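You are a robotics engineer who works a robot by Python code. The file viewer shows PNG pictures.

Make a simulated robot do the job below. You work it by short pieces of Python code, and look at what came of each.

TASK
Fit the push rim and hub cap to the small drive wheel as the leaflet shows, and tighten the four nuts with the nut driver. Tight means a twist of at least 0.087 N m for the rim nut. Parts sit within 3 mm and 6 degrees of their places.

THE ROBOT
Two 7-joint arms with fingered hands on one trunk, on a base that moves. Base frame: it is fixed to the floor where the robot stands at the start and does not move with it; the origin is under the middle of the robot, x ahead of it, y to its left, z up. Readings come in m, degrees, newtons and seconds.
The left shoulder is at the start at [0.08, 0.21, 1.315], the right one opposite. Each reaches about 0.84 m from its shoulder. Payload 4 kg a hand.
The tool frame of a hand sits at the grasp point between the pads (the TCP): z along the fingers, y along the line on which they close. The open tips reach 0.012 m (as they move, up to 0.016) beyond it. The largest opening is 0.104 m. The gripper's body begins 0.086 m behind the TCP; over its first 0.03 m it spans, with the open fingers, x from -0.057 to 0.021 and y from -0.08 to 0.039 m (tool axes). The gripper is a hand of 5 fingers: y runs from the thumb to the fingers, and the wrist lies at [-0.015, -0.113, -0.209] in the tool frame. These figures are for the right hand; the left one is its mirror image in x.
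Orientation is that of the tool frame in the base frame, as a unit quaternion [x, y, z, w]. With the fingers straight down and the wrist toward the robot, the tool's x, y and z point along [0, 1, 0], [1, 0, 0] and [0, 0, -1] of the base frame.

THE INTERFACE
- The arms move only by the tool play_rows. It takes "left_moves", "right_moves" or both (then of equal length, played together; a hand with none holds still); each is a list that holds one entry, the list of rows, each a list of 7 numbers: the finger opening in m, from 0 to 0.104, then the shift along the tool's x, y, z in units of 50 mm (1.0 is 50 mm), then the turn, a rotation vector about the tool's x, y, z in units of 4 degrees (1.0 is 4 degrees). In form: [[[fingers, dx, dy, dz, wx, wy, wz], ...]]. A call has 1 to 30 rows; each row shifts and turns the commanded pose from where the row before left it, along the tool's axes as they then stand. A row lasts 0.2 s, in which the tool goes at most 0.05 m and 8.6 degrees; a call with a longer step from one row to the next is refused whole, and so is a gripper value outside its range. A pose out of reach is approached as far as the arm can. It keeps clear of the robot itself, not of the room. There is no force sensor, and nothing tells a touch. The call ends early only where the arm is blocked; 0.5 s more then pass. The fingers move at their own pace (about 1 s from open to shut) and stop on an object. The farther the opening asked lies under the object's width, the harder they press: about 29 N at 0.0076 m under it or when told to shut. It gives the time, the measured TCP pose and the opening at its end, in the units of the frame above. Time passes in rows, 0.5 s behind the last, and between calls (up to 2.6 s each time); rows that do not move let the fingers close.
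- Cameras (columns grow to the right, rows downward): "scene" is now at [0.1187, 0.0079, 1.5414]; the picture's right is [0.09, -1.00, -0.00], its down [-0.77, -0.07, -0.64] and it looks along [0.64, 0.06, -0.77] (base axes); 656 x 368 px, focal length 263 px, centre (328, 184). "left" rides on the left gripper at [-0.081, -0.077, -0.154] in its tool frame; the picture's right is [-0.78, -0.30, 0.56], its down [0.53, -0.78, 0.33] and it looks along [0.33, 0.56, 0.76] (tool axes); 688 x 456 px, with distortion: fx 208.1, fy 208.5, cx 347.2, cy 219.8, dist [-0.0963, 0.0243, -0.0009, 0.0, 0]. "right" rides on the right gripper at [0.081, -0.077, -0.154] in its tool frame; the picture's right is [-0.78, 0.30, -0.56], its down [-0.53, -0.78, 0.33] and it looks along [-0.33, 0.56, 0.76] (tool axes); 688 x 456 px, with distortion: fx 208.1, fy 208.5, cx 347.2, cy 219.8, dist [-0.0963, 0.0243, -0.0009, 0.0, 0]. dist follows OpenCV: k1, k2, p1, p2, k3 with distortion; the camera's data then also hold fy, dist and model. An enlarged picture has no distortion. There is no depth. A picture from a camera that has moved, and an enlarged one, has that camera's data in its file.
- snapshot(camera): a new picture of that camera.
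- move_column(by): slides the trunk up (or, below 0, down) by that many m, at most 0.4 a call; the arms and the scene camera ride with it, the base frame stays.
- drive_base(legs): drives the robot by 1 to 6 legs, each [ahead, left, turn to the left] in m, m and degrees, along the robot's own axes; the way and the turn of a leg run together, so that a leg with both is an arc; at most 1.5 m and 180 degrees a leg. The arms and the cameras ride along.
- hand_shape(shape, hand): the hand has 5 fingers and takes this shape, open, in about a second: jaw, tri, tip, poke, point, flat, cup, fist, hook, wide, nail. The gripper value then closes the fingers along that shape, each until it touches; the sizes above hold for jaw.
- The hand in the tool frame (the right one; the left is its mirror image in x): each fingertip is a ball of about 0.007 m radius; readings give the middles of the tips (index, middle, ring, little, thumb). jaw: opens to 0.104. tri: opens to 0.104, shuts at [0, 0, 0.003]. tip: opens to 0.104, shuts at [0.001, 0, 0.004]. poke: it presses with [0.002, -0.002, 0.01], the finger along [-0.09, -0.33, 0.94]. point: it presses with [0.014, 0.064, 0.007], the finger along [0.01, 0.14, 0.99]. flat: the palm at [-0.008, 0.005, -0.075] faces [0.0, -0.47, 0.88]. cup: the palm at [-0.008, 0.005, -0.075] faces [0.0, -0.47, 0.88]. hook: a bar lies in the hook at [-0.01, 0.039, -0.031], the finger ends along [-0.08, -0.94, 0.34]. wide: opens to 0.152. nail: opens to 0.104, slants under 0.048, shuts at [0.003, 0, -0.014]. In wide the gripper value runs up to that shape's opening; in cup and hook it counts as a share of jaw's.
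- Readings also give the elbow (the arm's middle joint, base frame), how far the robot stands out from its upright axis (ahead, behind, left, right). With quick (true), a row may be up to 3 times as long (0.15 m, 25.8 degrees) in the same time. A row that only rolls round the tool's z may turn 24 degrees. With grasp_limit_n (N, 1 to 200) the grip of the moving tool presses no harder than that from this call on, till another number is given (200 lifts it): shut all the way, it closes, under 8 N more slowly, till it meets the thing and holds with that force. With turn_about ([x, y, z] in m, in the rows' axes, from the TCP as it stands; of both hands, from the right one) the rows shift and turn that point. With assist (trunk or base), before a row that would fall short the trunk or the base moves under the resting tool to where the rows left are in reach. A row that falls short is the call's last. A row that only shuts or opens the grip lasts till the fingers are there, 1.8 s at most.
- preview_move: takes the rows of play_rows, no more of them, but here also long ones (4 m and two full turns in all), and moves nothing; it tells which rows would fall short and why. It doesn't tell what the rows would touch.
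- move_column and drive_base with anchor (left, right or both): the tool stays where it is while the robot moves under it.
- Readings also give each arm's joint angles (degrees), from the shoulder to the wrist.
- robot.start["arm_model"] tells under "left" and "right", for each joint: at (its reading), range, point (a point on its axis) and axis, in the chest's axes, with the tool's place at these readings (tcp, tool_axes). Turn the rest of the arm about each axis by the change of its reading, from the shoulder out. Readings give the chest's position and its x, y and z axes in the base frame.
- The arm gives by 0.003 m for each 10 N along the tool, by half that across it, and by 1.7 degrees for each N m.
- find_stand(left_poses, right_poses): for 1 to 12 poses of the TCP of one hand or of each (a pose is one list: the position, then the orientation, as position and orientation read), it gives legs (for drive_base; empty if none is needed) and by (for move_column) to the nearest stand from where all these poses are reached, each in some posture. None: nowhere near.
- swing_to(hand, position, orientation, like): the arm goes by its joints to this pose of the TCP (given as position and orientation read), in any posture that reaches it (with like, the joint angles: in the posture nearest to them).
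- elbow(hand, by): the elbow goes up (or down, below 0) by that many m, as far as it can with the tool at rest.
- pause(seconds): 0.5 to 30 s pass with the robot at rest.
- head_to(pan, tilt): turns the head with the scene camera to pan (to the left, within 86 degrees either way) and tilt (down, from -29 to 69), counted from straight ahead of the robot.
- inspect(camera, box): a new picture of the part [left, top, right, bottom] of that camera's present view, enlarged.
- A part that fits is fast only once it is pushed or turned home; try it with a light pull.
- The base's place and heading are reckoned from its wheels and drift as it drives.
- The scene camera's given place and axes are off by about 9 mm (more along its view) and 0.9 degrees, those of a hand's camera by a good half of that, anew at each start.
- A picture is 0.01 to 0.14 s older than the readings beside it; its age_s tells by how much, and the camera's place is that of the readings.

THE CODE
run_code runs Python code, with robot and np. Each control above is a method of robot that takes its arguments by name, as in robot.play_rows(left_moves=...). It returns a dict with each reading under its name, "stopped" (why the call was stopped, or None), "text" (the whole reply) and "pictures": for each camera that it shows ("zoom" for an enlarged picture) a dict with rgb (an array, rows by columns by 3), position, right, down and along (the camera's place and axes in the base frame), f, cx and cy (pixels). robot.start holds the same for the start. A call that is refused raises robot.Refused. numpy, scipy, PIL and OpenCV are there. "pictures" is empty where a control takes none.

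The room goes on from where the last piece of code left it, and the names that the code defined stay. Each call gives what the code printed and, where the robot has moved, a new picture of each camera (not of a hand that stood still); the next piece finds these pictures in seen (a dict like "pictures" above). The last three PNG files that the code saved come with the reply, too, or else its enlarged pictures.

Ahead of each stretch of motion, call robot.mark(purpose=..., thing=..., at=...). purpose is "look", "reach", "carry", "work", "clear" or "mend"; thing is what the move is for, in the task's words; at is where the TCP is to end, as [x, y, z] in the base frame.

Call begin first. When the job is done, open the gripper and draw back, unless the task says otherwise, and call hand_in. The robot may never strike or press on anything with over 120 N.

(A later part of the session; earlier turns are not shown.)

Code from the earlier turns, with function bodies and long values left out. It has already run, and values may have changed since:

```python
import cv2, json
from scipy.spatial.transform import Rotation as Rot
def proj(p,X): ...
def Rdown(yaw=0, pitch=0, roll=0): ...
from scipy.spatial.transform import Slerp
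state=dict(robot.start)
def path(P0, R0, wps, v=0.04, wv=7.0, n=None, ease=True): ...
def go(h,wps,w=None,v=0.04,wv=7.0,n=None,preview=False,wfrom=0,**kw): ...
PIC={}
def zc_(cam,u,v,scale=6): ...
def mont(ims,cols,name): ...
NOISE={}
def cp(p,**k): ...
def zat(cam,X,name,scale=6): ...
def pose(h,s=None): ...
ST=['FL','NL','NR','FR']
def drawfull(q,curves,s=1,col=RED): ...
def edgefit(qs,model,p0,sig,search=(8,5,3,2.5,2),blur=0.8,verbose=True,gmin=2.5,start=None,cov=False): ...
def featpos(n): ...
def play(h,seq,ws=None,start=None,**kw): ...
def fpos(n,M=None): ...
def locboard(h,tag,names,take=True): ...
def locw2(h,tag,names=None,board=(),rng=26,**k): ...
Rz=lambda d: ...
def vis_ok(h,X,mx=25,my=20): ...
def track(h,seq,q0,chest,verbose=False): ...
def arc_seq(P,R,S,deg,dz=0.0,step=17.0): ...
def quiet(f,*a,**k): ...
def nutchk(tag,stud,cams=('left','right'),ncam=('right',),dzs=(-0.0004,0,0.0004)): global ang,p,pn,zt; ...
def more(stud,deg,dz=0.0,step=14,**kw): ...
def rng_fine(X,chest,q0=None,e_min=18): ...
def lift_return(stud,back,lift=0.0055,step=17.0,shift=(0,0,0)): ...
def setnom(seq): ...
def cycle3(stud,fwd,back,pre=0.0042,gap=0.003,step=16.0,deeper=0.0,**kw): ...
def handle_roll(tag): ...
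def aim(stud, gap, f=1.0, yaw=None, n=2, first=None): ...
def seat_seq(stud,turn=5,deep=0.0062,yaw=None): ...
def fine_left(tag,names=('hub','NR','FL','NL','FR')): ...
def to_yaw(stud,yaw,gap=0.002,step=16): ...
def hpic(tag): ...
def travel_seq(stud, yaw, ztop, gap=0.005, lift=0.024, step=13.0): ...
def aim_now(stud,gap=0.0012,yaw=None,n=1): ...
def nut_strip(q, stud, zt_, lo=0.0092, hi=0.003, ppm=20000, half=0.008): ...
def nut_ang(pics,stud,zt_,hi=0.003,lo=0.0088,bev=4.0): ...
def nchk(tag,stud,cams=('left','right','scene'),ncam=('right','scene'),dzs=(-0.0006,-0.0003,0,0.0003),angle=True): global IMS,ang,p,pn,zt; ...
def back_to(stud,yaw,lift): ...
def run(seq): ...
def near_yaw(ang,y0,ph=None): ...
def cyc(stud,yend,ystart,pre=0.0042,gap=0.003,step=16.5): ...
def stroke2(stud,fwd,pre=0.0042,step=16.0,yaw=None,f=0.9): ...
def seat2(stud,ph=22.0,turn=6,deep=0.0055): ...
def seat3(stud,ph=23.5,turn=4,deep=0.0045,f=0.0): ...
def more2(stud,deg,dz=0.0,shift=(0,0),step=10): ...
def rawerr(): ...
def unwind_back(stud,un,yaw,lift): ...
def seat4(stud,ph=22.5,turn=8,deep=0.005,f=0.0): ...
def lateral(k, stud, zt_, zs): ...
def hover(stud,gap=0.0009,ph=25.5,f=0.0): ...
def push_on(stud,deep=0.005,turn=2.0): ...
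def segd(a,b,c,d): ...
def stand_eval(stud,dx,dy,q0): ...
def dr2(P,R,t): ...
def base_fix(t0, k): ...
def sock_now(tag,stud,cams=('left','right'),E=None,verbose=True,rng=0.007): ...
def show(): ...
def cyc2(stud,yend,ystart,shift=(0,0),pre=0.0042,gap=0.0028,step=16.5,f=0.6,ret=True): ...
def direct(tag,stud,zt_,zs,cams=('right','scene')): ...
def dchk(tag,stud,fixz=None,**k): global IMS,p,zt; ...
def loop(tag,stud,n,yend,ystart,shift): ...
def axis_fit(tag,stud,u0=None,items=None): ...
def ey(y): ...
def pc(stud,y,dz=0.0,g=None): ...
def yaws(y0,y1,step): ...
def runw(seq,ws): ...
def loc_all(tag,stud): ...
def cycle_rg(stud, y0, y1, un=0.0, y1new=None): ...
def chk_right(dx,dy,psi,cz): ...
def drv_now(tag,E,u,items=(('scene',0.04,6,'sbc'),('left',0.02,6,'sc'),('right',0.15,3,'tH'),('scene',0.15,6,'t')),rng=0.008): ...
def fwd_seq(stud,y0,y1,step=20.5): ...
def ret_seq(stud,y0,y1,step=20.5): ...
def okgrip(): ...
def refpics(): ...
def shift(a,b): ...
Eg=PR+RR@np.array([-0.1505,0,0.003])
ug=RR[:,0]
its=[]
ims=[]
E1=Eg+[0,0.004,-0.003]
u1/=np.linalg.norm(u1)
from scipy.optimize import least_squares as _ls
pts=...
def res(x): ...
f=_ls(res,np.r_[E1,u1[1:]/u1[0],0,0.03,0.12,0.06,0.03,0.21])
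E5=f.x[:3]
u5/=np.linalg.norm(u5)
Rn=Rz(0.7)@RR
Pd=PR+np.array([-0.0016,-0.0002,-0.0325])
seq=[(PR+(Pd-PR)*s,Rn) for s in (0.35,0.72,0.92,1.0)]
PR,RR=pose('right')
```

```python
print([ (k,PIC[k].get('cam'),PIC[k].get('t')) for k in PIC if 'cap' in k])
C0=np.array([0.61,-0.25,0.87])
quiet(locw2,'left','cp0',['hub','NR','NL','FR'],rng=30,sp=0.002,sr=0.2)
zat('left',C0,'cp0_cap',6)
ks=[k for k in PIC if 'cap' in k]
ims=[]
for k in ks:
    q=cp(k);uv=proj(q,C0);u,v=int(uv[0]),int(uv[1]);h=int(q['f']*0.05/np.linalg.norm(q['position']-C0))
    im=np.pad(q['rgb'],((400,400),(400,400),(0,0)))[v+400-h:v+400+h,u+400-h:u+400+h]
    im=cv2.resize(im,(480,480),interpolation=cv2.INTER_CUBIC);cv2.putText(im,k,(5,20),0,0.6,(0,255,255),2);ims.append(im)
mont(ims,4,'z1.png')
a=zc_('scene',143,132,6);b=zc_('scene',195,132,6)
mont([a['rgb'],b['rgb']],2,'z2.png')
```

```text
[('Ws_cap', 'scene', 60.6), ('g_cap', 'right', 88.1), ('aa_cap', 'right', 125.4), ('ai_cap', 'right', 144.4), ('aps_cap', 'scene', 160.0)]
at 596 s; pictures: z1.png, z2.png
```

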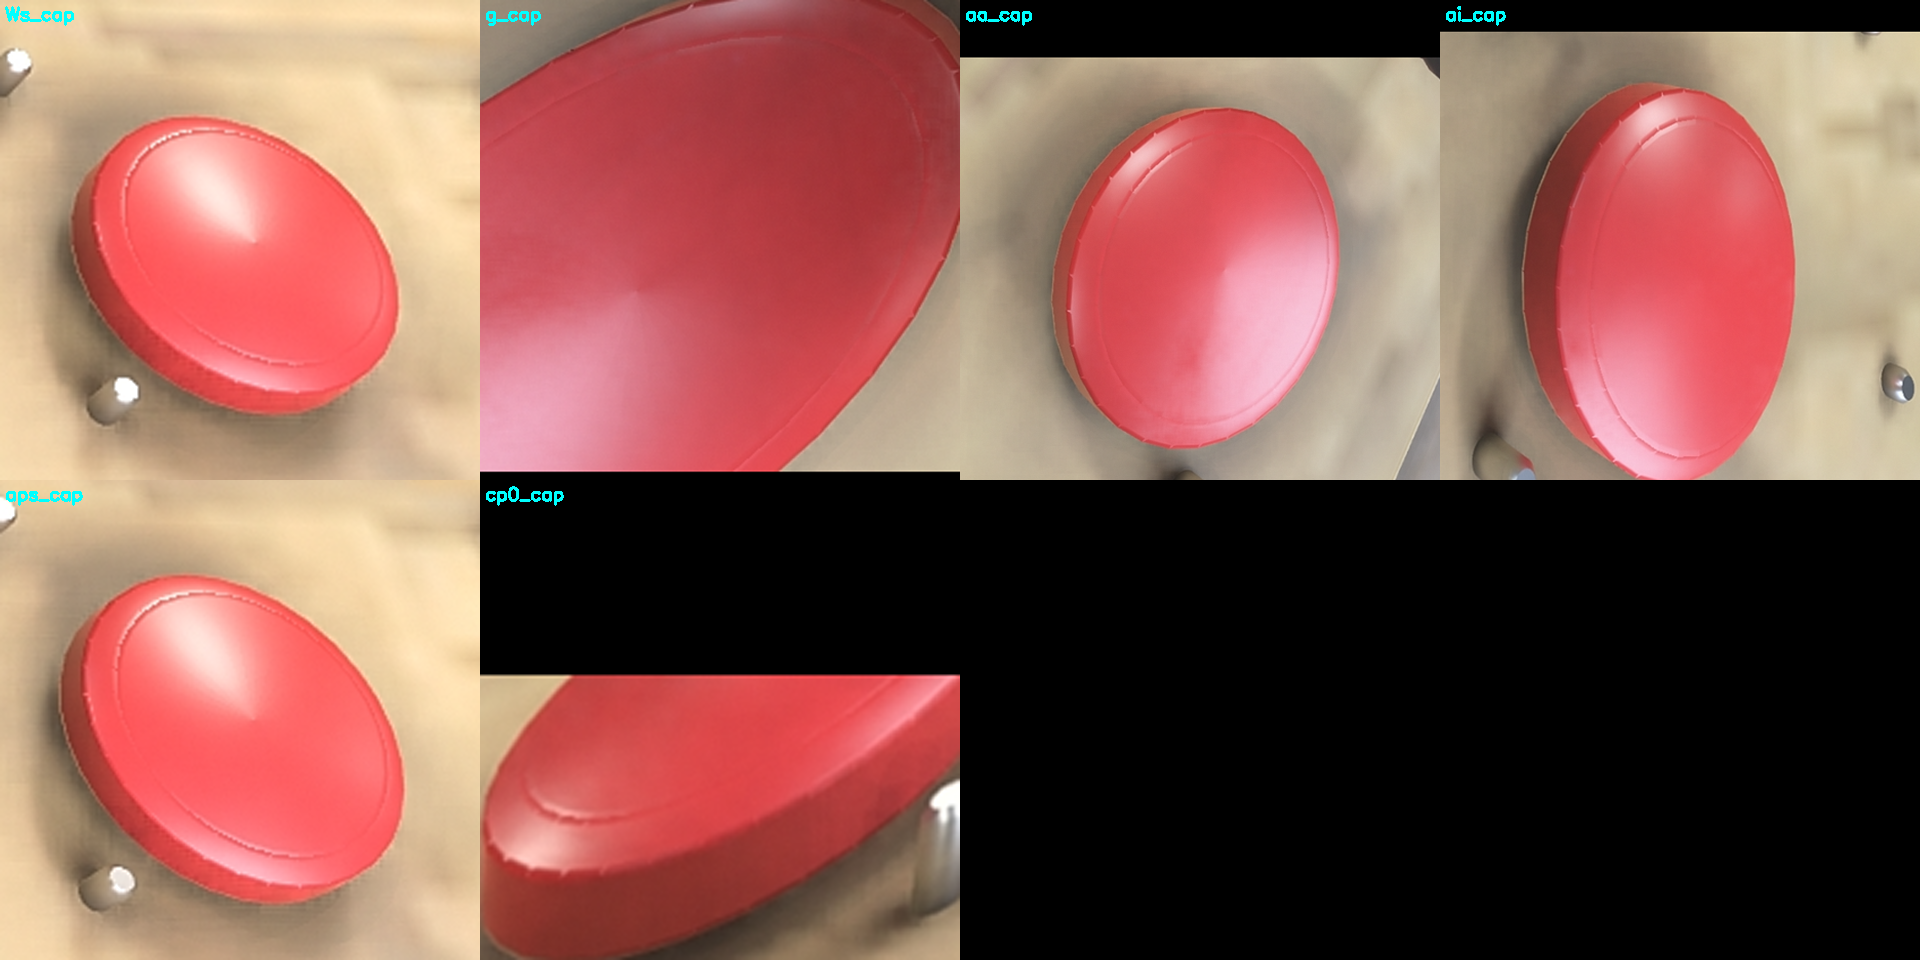

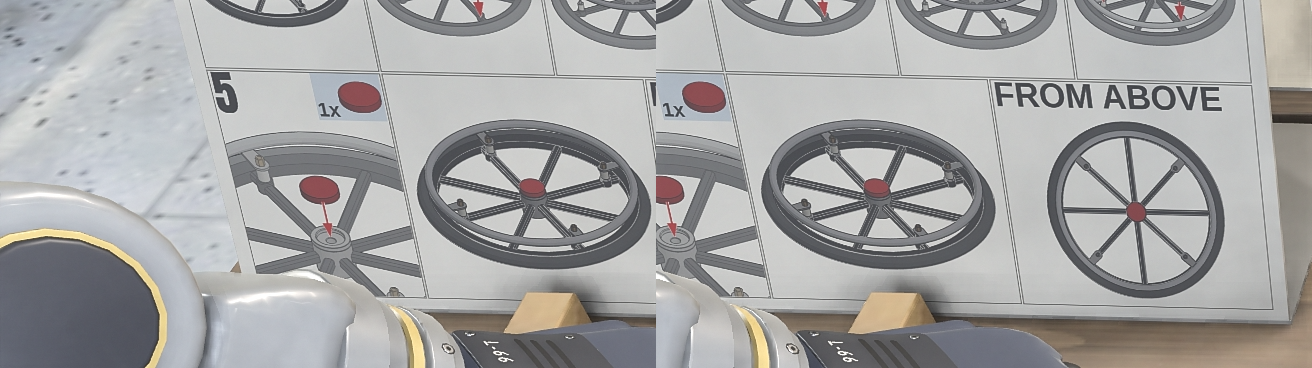

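```python
for k in ks:print(k,(PIC[k]['cam'],PIC[k]['t']) in NOISE,cp(k)['position'],PIC[k]['rgb'].shape)
```

```text
Ws_cap True [0.2907 0.1304 1.5347] (368, 656, 3)
g_cap True [ 0.6661 -0.2313  1.0452] (452, 688, 3)
aa_cap True [ 0.6835 -0.2194  1.044 ] (452, 688, 3)
ai_cap True [ 0.6382 -0.1133  1.0208] (452, 688, 3)
aps_cap False [0.3764 0.1297 1.5346] (368, 656, 3)
cp0_cap True [0.4922 0.3124 1.1911] (452, 688, 3)
at 596 s; pictures: none, as the robot has not moved
```

```python
def uncrop(k,x,y):
    q=cp(k);uv=proj(q,C0);u,v=int(uv[0]),int(uv[1]);h=int(q['f']*0.05/np.linalg.norm(q['position']-C0))
    return np.array([u-h+(x+0.5)*2*h/480-0.5,v-h+(y+0.5)*2*h/480-0.5])
ap=[('Ws_cap',uncrop('Ws_cap',255,241)),('aa_cap',uncrop('aa_cap',265,270)),('g_cap',uncrop('g_cap',158,293))]
f=_ls(lambda X:np.concatenate([proj(cp(k),X)-px for k,px in ap]),C0);AP=f.x;print(AP,f.fun.round(1))
def capmodel(pp,q):
    cx,cy,r1,z1,r0,z0,r2,z2=pp;th=np.linspace(0,2*np.pi,72,endpoint=False);e=np.stack([np.cos(th),np.sin(th),0*th],1)
    v=q['position']-[cx,cy,z1];v[2]=0;d=np.linalg.norm(v);v/=d;face=e@v
    return [(np.array([cx,cy,z1])+r1*e,True,np.ones(72,bool)),(np.array([cx,cy,z0])+r0*e,True,face>0.35),(np.array([cx,cy,z2])+r2*e,True,np.ones(72,bool))]
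qs=[cp(k) for k in ('Ws_cap','aa_cap','ai_cap','g_cap')]
pp=np.array([AP[0],AP[1],0.029,AP[2]-0.005,0.029,0.8594,0.0235,AP[2]-0.002])
mont([drawfull(q,capmodel(pp,q)) for q in qs],2,'z1.png')
```

```text
[ 0.6068 -0.2481  0.8778] [ 0.6 -0.3 -1.2 -0.4 -0.3  0.5]
at 596 s; pictures: z1.png
```

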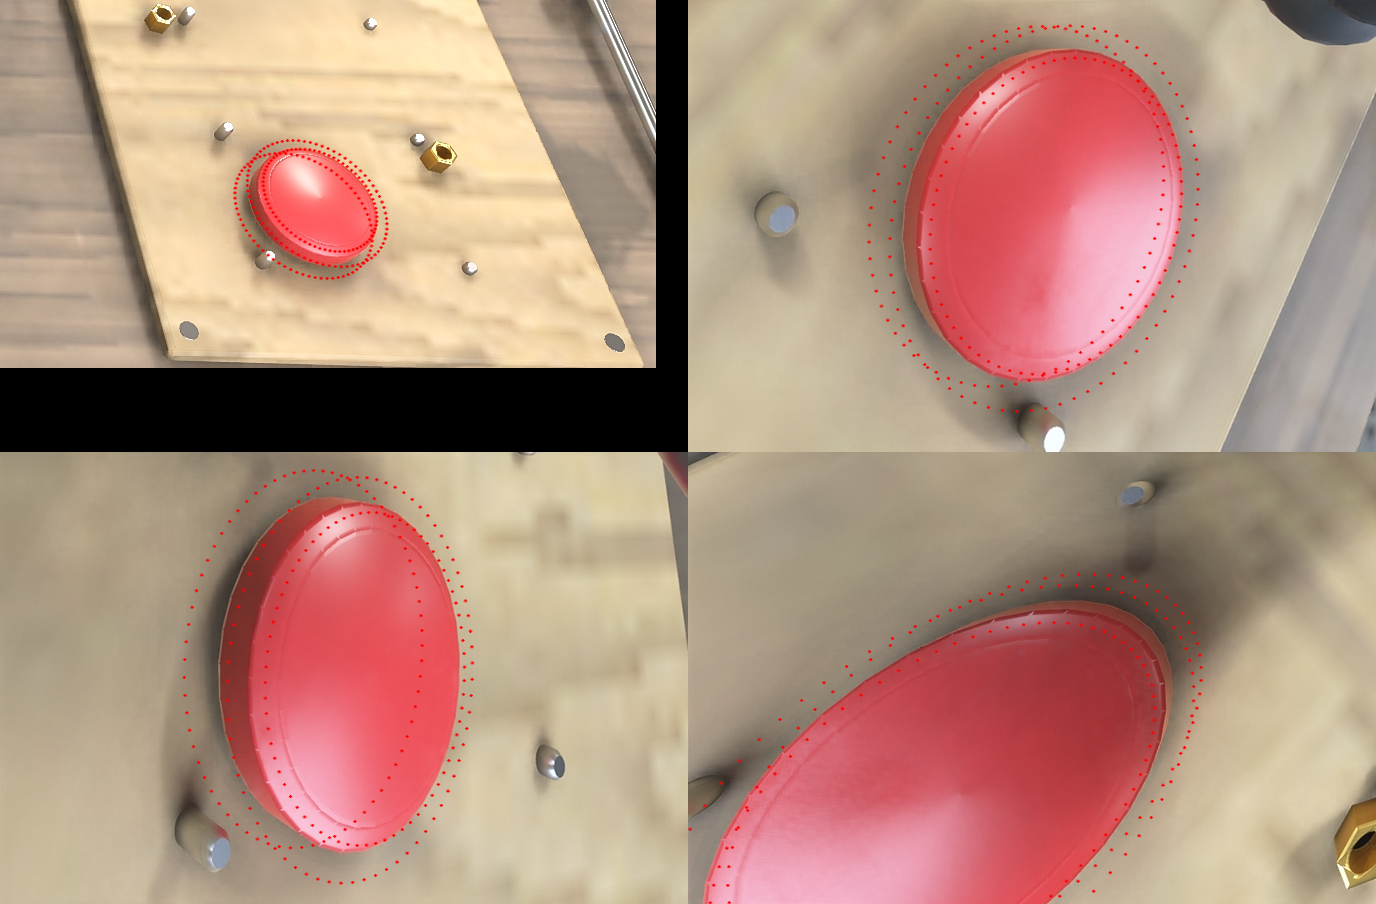

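```python
RED=(0,255,255)
pp0=np.array([AP[0],AP[1],0.025,0.8735,0.0255,0.8645,0.021,0.8765])
pp,sd=edgefit(qs,capmodel,pp0,[0.001,0.001,0.001,0.002,0.001,0.002,0.001,0.002],search=(8,6,4,3,2),cov=True,gmin=1.5);print(pp.round(5),(sd*1000).round(2))
def cm2(pp,q):return [c[0][c[2]] for c in capmodel(pp,q)]
mont([drawfull(q,cm2(pp,q),col=(0,255,255)) for q in qs+[cp('cp0_cap')]],2,'z1.png')
```

```text
edgefit n 560 / 864 mad px 0.53
[ 0.6067 -0.248   0.0249  0.8736  0.025   0.8646  0.0211  0.8769] [0.03 0.04 0.03 0.08 0.07 0.22 0.04 0.09]
at 596 s; pictures: z1.png
```

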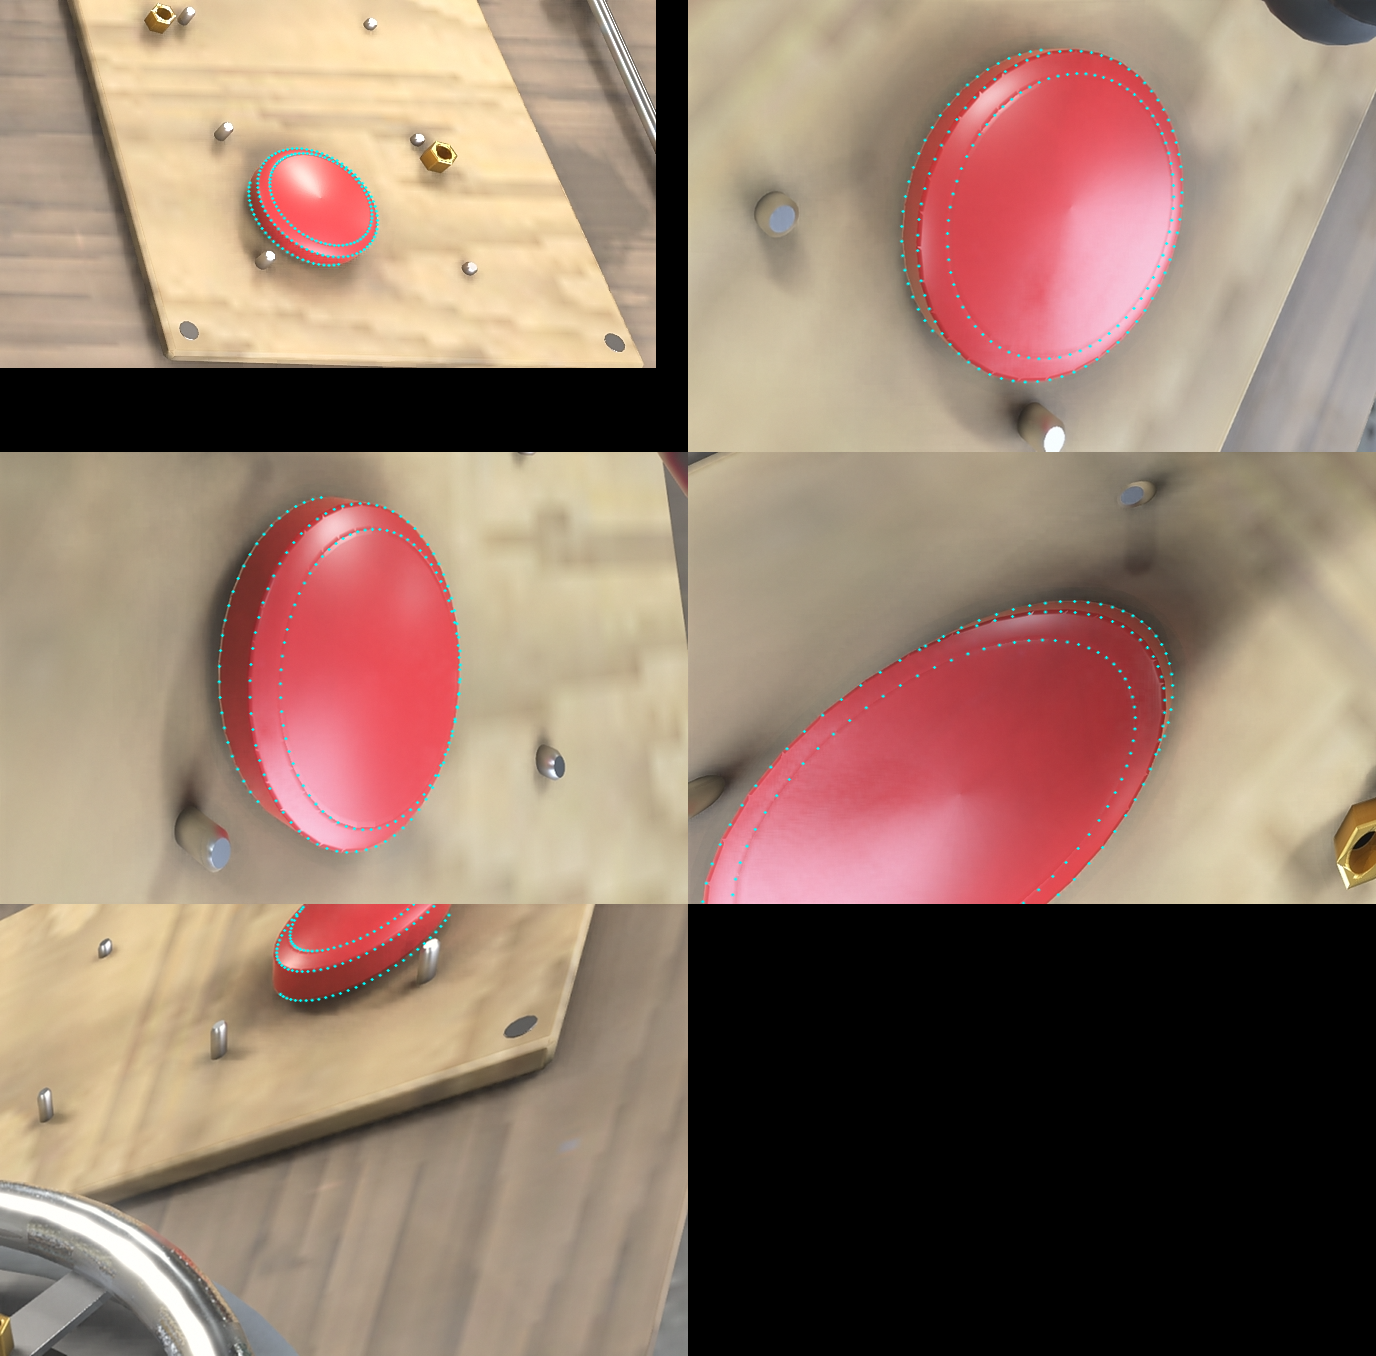

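```python
CAP=np.array([0.6067,-0.2480,0.8646]);HUB=featpos('hub');print(HUB)
q=cp('Ws_cap')
def onplane(q,px,z):
    d=q['right']*(px[0]-q['cx'])/q['f']+q['down']*(px[1]-q['cy'])/q['f']+q['along'];return q['position']+d*(z-q['position'][2])/d[2]
for px,z in [((269,256),0.8705),((228,127),0.8705),((419,138),0.8655),((471,267),0.8655)]:
    X=onplane(q,px,z);d=X[:2]-CAP[:2];print(X,np.linalg.norm(d),np.degrees(np.arctan2(d[1],d[0])))
ch=np.array(state['chest position']);PR,RR=pose('right')
for y in (-60,-40,-20,0,10,20):
    Rg=Rdown(y);Pg=np.r_[CAP[:2],0.874]
    s1=path(PR,RR,[(PR+[0,0,0.05],RR),(Pg+[0,0,0.05],Rg),(Pg,Rg)])
    Q,bad,dq,mar=track('right',s1,state['right_joint angles'],ch)
    print(y,len(s1),bad,Q[-1].round(0),mar.min().round(0))
    for yh in (y,y+20,y+40):
        Ph=np.r_[HUB[:2],0.923];Rh=Rdown(yh)
        s2=path(Pg,Rg,[(Pg+[0,0,0.1],Rg),(Ph+[0,0,0.05],Rh),(Ph,Rh)])
        Q2,bad,dq,mar=track('right',s2,Q[-1],ch);print('    ',yh,len(s2),bad,Q2[-1].round(0),mar.min().round(0))
```

```text
[0.7529 0.1074 0.9139]
[ 0.5809 -0.2222  0.8705] 0.03651363862221654 135.05025890171265
[ 0.6408 -0.2191  0.8705] 0.044655770577895486 40.2555562945412
[ 0.6456 -0.3081  0.8655] 0.071572122258205 -57.037008059755955
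[ 0.5858 -0.3113  0.8655] 0.06671559798443596 -108.28179622121898
-60 12 0 [-54.   5.  49.  99. -36. -85.  62.] 24.0
     -60 18 2 [-43.  73.  31.   3. -67. -84. 109.] 1.0
     -40 18 0 [-50.  59.  30.  31. -61. -78.  80.] 19.0
     -20 18 0 [-52.  50.  29.  47. -52. -71.  55.] 19.0
-40 11 0 [-51.  -4.  47. 104. -23. -75.  45.] 31.0
     -40 18 0 [-50.  59.  30.  31. -62. -78.  80.] 23.0
     -20 18 0 [-52.  50.  30.  47. -52. -70.  55.] 25.0
     0 18 0 [-51.  45.  30.  57. -38. -64.  29.] 25.0
-20 14 0 [-44.  -8.  47. 106.  -7. -66.  21.] 34.0
     -20 18 0 [-52.  50.  29.  47. -52. -70.  55.] 28.0
     0 18 0 [-51.  45.  30.  57. -38. -64.  29.] 28.0
     20 18 0 [-48.  43.  31.  60. -21. -61.   1.] 28.0
0 17 0 [-36.  -6.  48. 105.  12. -65. -12.] 35.0
     0 18 0 [-51.  45.  29.  57. -38. -64.  29.] 27.0
     20 18 0 [-47.  43.  30.  60. -21. -61.   2.] 26.0
     40 18 0 [-42.  44.  30.  58.  -5. -64. -26.] 26.0
10 18 0 [-31.  -3.  49. 104.  20. -69. -29.] 35.0
     10 18 0 [-49.  43.  29.  59. -29. -62.  16.] 23.0
     30 18 0 [-45.  43.  29.  60. -12. -62. -12.] 23.0
     50 18 0 [-39.  45.  29.  55.   2. -67. -38.] 22.0
20 19 0 [-26.   1.  49. 101.  25. -75. -45.] 29.0
     20 18 0 [-47.  42.  28.  60. -20. -62.   2.] 18.0
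     40 18 0 [-41.  43.  28.  58.  -4. -64. -25.] 17.0
     60 18 0 [-35.  48.  28.  51.   7. -70. -50.] 16.0
at 596 s; pictures: none, as the robot has not moved
```

```python
PR,RR=pose('right');Rg=Rdown(-10);Pg=np.r_[CAP[:2],0.8738]
robot.mark(purpose='clear',thing='nut driver',at=[float(x) for x in PR+[0,0,0.04]])
r=play('right',[(PR,RR),(PR+[0,0,0.012],RR),(PR+[0,0,0.04],RR)],[0.04]*3)
print(state['right_width'],state['t'])
im1=zat('scene',np.array([0.70,-0.424,0.86]),'gb6_a',5)['rgb'];im2=zat('right',np.array([0.78,-0.42,0.863]),'gb6_b',2.5)['rgb']
mont([im1,im2],2,'z1.png')
```

```text
0.0392 597.9
at 598 s; pictures: scene, right, z1.png
```

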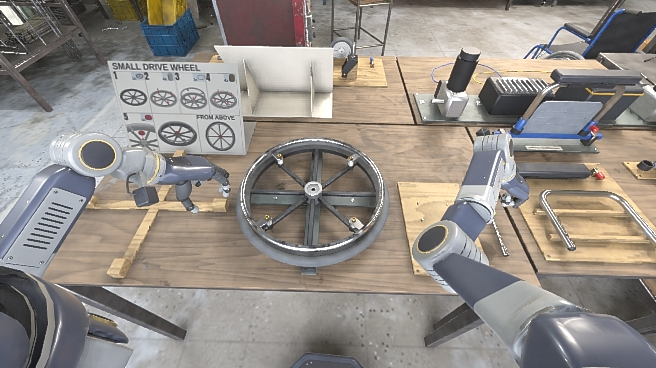

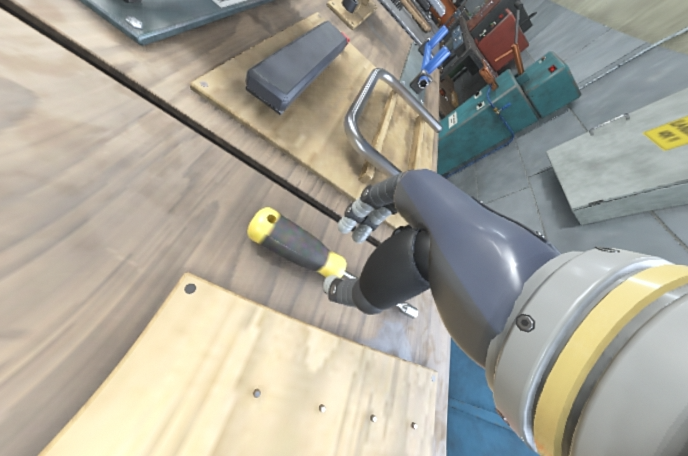

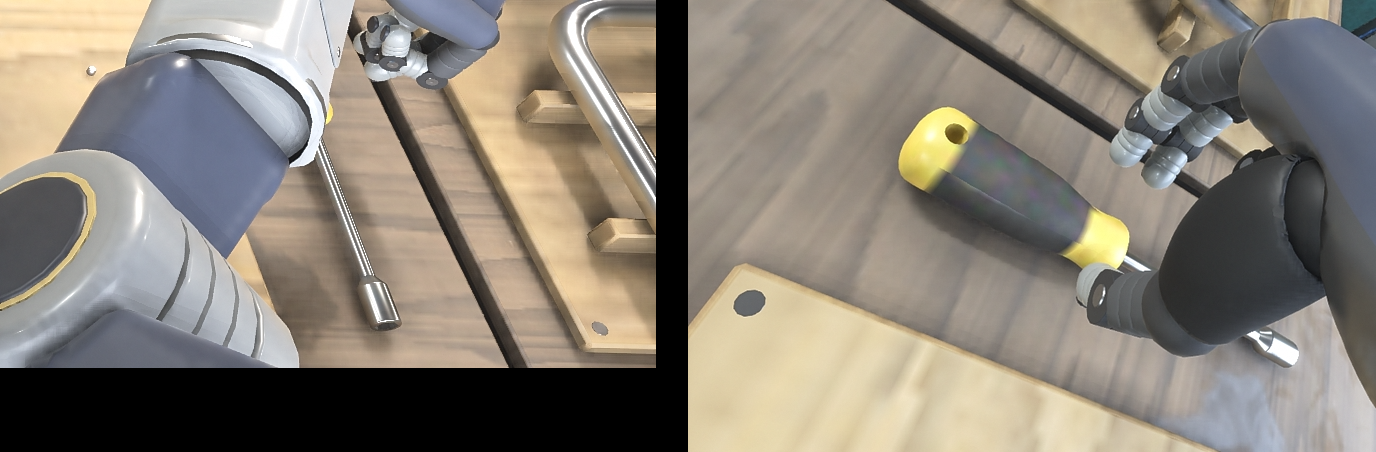

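```python
PR,RR=pose('right');sp=Slerp([0,1],Rot.from_matrix(np.array([RR,Rg])))
PA=Pg+[0,0,0.025]
wps=[((PR+PA)/2+[0,0,0.022],sp(0.5).as_matrix()),(PA,Rg)]
robot.mark(purpose='reach',thing='hub cap',at=[float(x) for x in Pg])
r=go('right',wps,w=0.066,wv=7.8,wfrom=2)
print(state['right_fingertips'],state['right_elbow'])
for n_ in ('bFL','bFR','bNL','bNR'):print(n_,vis_ok('right',fpos(n_),30,20))
print([n_ for n_ in ST+['hub'] if vis_ok('right',featpos(n_),30,20)])
```

```text
right at [ 0.6067 -0.2485  0.9019] err mm [ 0.0466 -0.5219  3.1377] deg [-0.28 -0.16 -0.19] w 0.0659 rows 11 t 600.6
[[0.0091, 0.0392, 0.0032], [-0.0082, 0.0397, 0.0036], [-0.0259, -0.0072, -0.0548], [-0.0358, -0.0083, -0.062], [-0.0002, -0.041, 0.0036]] [0.2124, -0.2068, 1.0021]
bFL True
bFR True
bNL True
bNR True
[]
at 601 s; pictures: scene, right
```

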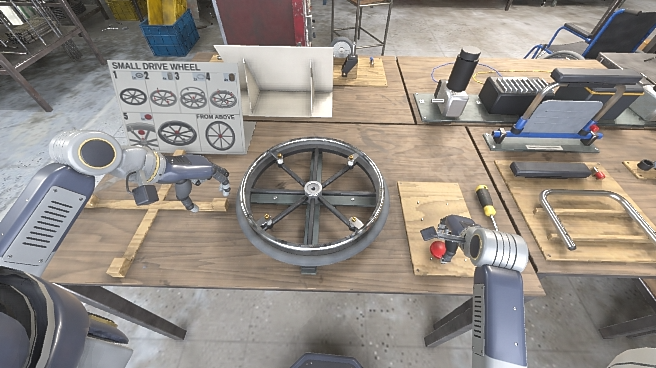

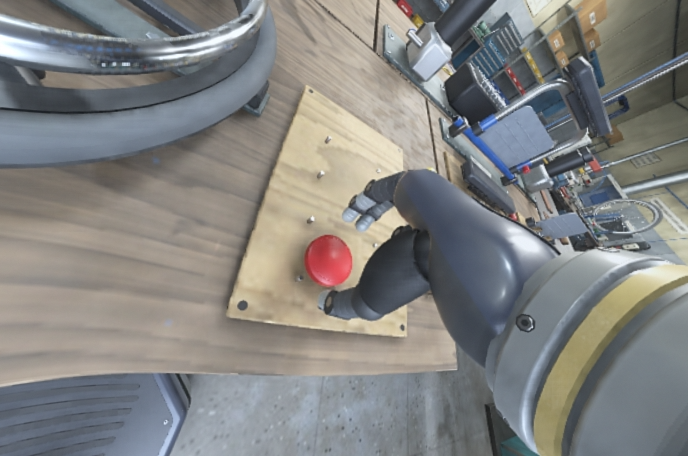

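```python
locboard('right','cp1',['bFL','bNL','bNR'])
zat('right',CAP+[0,0,0.009],'cp1_cap',5)
q=cp('cp1_cap')
def capm_xy(x,q):return capmodel(np.r_[x[:2],pp[2:]],q)
x,sd=edgefit([q],capm_xy,pp[:2],[0.002,0.002],search=(10,6,3,2),cov=True,gmin=1.5);print(x,(x-pp[:2])*1000)
PR,RR=pose('right');print(PR,RR, 'cap in hand',RR.T@(np.r_[x,0.870]-PR)*1000)
mont([drawfull(q,[c[0][c[2]] for c in capm_xy(x,q)],col=(0,255,255)),zat('scene',CAP,'cp1_s',6)['rgb']],2,'z1.png')
```

```text
edgefit n 72 / 72 mad px 0.26
stop ('right', 600.6) corr mm [-0.74  1.36 -1.42] deg [ 0.047 -0.01  -0.044] sd [0.14 0.15 0.19] [('cp1_bFL', [6.0, -3.0], 14.0), ('cp1_bNL', [14.0, -4.0], 13.9), ('cp1_bNR', [11.0, -4.0], 14.0)]
edgefit n 152 / 216 mad px 0.47
[ 0.6067 -0.248 ] [ 0.0858 -0.0014]
[ 0.606  -0.2471  0.9005] [[ 0.1776  0.9841  0.003 ]
 [ 0.9841 -0.1776 -0.0042]
 [-0.0036  0.0036 -1.    ]] cap in hand [-0.6646  0.8168 30.4587]
at 601 s; pictures: z1.png
```

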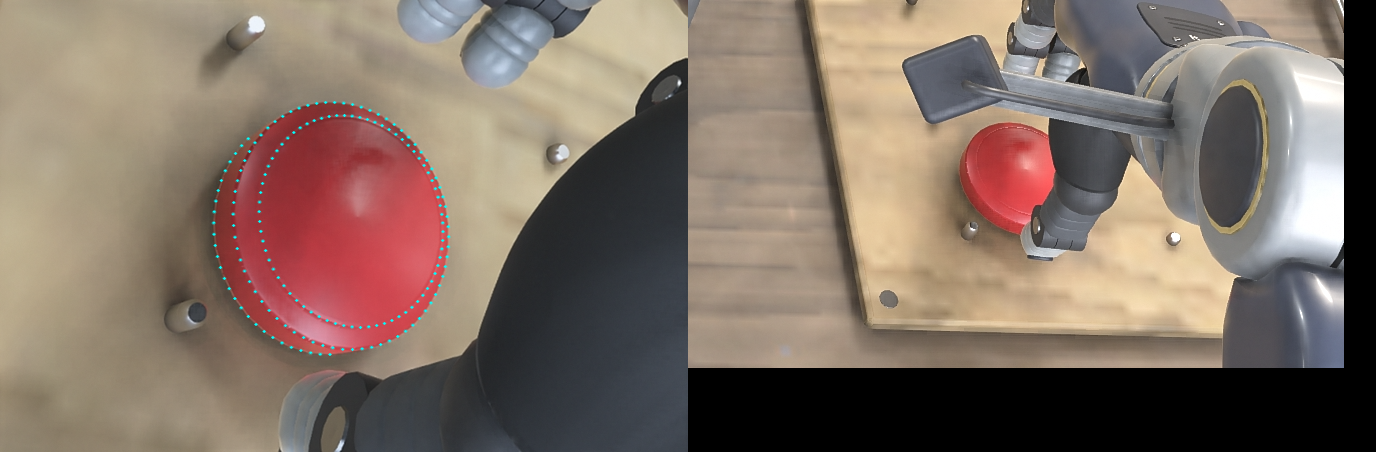

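```python
PR,RR=pose('right');Pg=np.r_[CAP[:2],0.8698]-Rg@np.array([0.0002,-0.0002,0.0035])
seq=[(PR+(Pg-PR)*s,Rg) for s in (0.4,0.8,1.0,1.0,1.0)]
r=play('right',seq,[0.064,0.062,0.062,0.062,0.0],grasp_limit_n=20)
print(state['right_width'],state['right_fingertips'],state['t'])
locboard('right','cp2',['bFL','bNL'])
zat('right',CAP+[0,0,0.009],'cp2_cap',4)
q=cp('cp2_cap')
x,sd=edgefit([q],capm_xy,pp[:2],[0.002,0.002],search=(10,6,3,2),cov=True,gmin=1.5);print(x,(x-pp[:2])*1000)
PR,RR=pose('right');print(PR,RR, 'cap in hand',RR.T@(np.r_[x,0.870]-PR)*1000)
mont([drawfull(q,[c[0][c[2]] for c in capm_xy(x,q)],col=(0,255,255)),zat('scene',CAP,'cp2_s',6)['rgb'],zat('left',CAP,'cp2_l',6)['rgb']],2,'z1.png')
```

```text
0.0403 [[0.0095, 0.0291, 0.0045], [-0.0086, 0.0272, 0.0046], [-0.0255, -0.0062, -0.0598], [-0.0361, -0.0088, -0.0668], [0.0, -0.03, 0.0031]] 603.0
edgefit n 48 / 48 mad px 0.32
stop ('right', 603.0) corr mm [-0.74  1.11 -0.04] deg [ 0.009  0.009 -0.023] sd [0.15 0.16 0.27] [('cp2_bFL', [4.0, 0.0], 14.0), ('cp2_bNL', [12.0, -5.0], 13.5)]
edgefit n 131 / 216 mad px 0.51
[ 0.6065 -0.2478] [-0.126   0.2053]
[ 0.6065 -0.2493  0.8724] [[ 0.1702  0.9854 -0.0073]
 [ 0.9854 -0.1702  0.0035]
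 [ 0.0022 -0.0077 -1.    ]] cap in hand [ 1.4607 -0.1958  2.3999]
at 603 s; pictures: scene, right, z1.png
```

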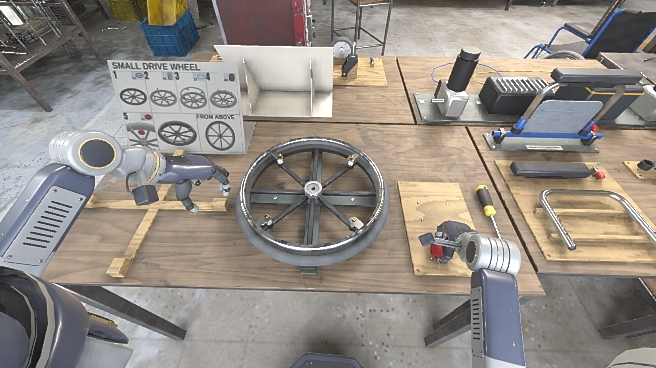

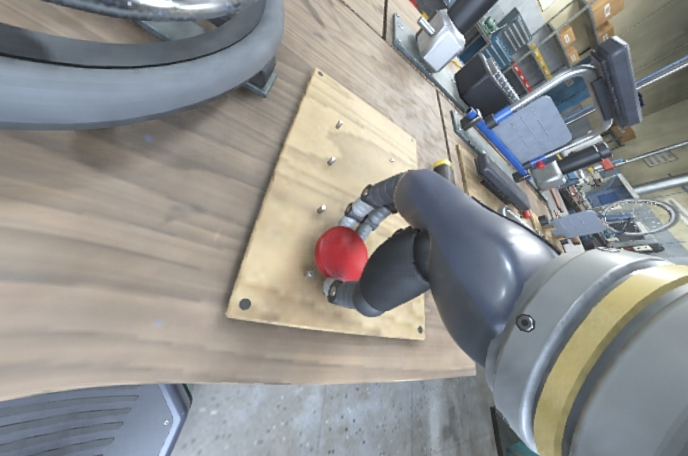

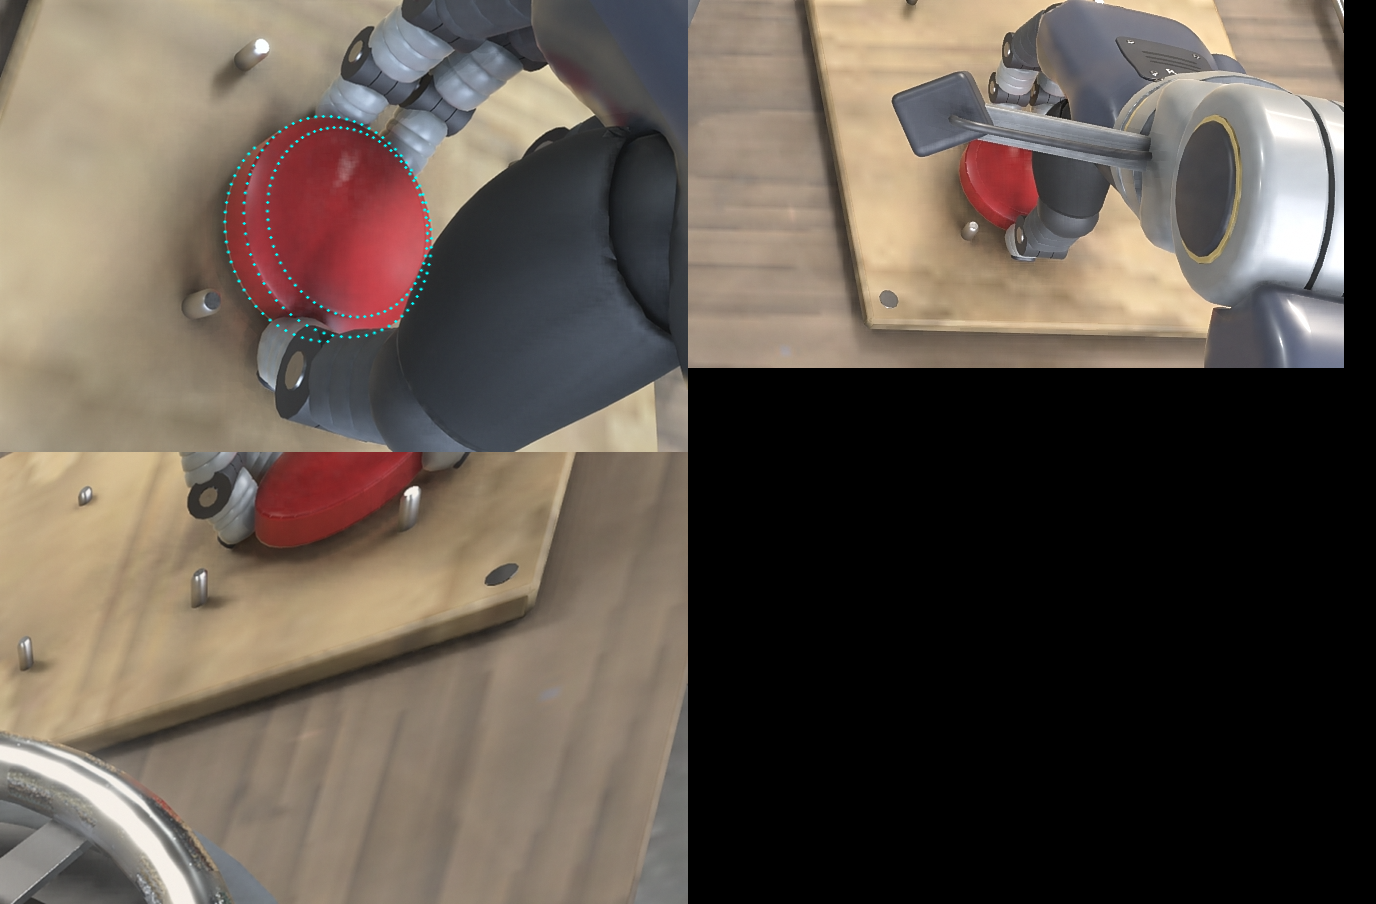

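```python
PR,RR=pose('right');GC=RR.T@(np.r_[x,0.8646]-PR);AC=RR.T@np.array([0,0,1.]);print(GC,AC)
Rh=Rz(42)@RR
PHOME=HUB-Rh@GC;PA=PHOME+[0,0,0.0052+0.010];print(PHOME)
sp=Slerp([0,1],Rot.from_matrix(np.array([RR,Rh])))
def mid(s,z):return (np.r_[(PR+(PA-PR)*s)[:2],z],sp(s).as_matrix())
s0=[(PR+[0,0,0.008],RR),(PR+[0,0,0.026],RR)]
seq=s0+path(s0[-1][0],RR,[mid(0.1,0.945),mid(0.35,0.985),mid(0.75,0.985),mid(0.97,0.958),(PA,Rh)],v=0.04)
for P_,R_ in seq:print(P_.round(3),round(np.linalg.norm(P_[:2]-HUB[:2]),3))
Q,bad,dq,mar=track('right',seq,state['right_joint angles'],np.array(state['chest position']));print(bad,dq.round(1),mar.round(0))
robot.mark(purpose='carry',thing='hub cap',at=[float(v) for v in PHOME])
r=play('right',seq,[0.0]*len(seq))
print(state['right_width'],state['right_fingertips'],state['t'],pose('right')[0]-PA)
print([n_ for n_ in ST+['hub'] if vis_ok('right',featpos(n_),30,20)])
```

```text
[ 0.0014 -0.0002  0.0078] [ 0.0022 -0.0077 -1.    ]
[0.7538 0.1062 0.9216]
[ 0.606 -0.249  0.88 ] 0.386
[ 0.606 -0.249  0.898] 0.386
[ 0.611 -0.238  0.918] 0.373
[ 0.622 -0.213  0.946] 0.346
[ 0.635 -0.181  0.967] 0.312
[ 0.65  -0.145  0.982] 0.273
[ 0.664 -0.109  0.985] 0.234
[ 0.68  -0.073  0.985] 0.194
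[ 0.695 -0.035  0.985] 0.154
[0.711 0.002 0.985] 0.114
[0.726 0.039 0.983] 0.073
[0.742 0.077 0.97 ] 0.032
[0.751 0.099 0.954] 0.009
[0.754 0.106 0.937] 0.001
0 [1.6 6.1 2.8 9.7 3.1 6.2 2.3] [ 64.  59. 102.  33. 153.  27. 158.]
0.0394 [[0.0084, 0.0269, 0.0038], [-0.0092, 0.0259, 0.0038], [-0.025, -0.0053, -0.0642], [-0.0374, -0.0053, -0.0708], [0.0, -0.03, 0.0031]] 606.3 [ 0.0003  0.0022 -0.0014]
['FL', 'NL']
at 606 s; pictures: scene, right
```

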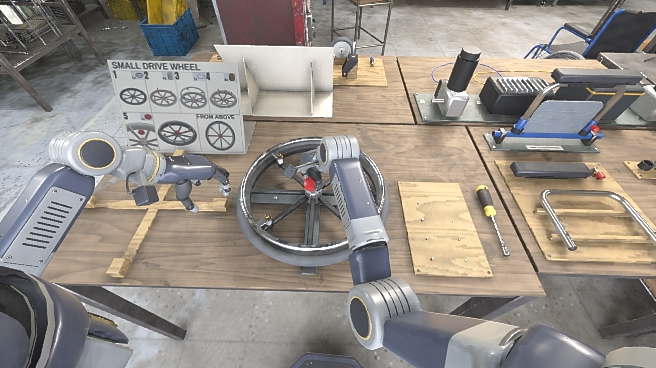

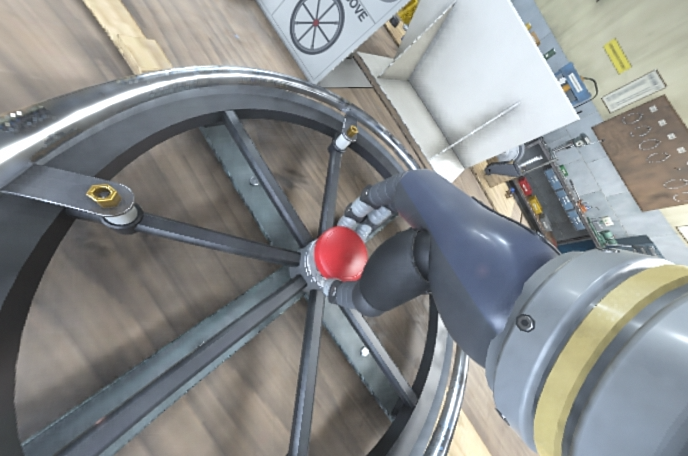

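```python
locw2('right','cp3',['FL','NL'],rng=20,sp=0.0015,sr=0.12)
locw2('scene','cp3',['FL','NL'])
locw2('left','cp3',['NL','NR','FR'],rng=30,sp=0.002,sr=0.2)
for c in ('right','scene','left'):zat(c,HUB+[0,0,0.012],'cp3_'+c,6 if c!='right' else 5)
PR,RR=pose('right');Cg=PR+RR@GC;Ag=RR@AC;print(Cg-HUB,Ag)
def capcur(C,A,q):
    A=A/np.linalg.norm(A);th=np.linspace(0,2*np.pi,72,endpoint=False);e1=np.cross([0,1,0],A);e1/=np.linalg.norm(e1);e2=np.cross(A,e1);e=np.outer(np.cos(th),e1)+np.outer(np.sin(th),e2)
    v=q['position']-C;v-=A*(v@A);v/=np.linalg.norm(v);face=e@v
    el=np.degrees(np.arcsin((q['position']-C)@A/np.linalg.norm(q['position']-C)))
    return [(C+0.009*A+0.0249*e,True,np.ones(72,bool) if el>42 else face>-0.4),(C+0.025*e,True,face>0.25),(C+0.0123*A+0.0211*e,True,np.ones(72,bool))]
def hubcur(H,q):
    th=np.linspace(0,2*np.pi,72,endpoint=False);e=np.stack([np.cos(th),np.sin(th),0*th],1);v=q['position']-H;v[2]=0;v/=np.linalg.norm(v);face=e@v
    return [(H+0.026*e,True,face>0.2),(H+0.0185*e,True,face>0.3)]
ims=[]
for c in ('right','scene','left'):
    q=cp('cp3_'+c);ims.append(q['rgb']);ims.append(drawfull(q,[c_[0][c_[2]] for c_ in capcur(Cg,Ag,q)+hubcur(HUB,q)],col=(0,255,255)))
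mont(ims,2,'z1.png')
```

```text
edgefit n 214 / 300 mad px 0.31
stop ('right', 606.3) corr mm [0.33 0.81 0.21] deg [-0.016 -0.113  0.065] sd [0.23 0.29 0.22] [('cp3r_FL', [-1.0, 5.0], 11.4), ('cp3r_NL', [-3.0, 7.0], 9.6)]
edgefit n 179 / 300 mad px 0.47
stop ('scene', 606.3) corr mm [-0.43  0.11  0.28] deg [ 0.004  0.003 -0.006] sd [0.46 0.53 0.67] [('cp3s_FL', [0.0, 0.0], 11.3), ('cp3s_NL', [1.0, -1.0], 8.9)]
edgefit n 167 / 450 mad px 0.59
stop ('left', 606.3) corr mm [ 1.65 -2.38 -2.33] deg [ 0.297 -0.108 -0.522] sd [0.41 0.44 0.87] [('cp3l_NL', [0.0, 6.0], 7.8), ('cp3l_NR', [-7.0, -5.0], 10.6), ('cp3l_FR', [-13.0, 22.0], 4.1)]
[0.001  0.003  0.0142] [-0.0023  0.0022  1.    ]
at 606 s; pictures: z1.png
```

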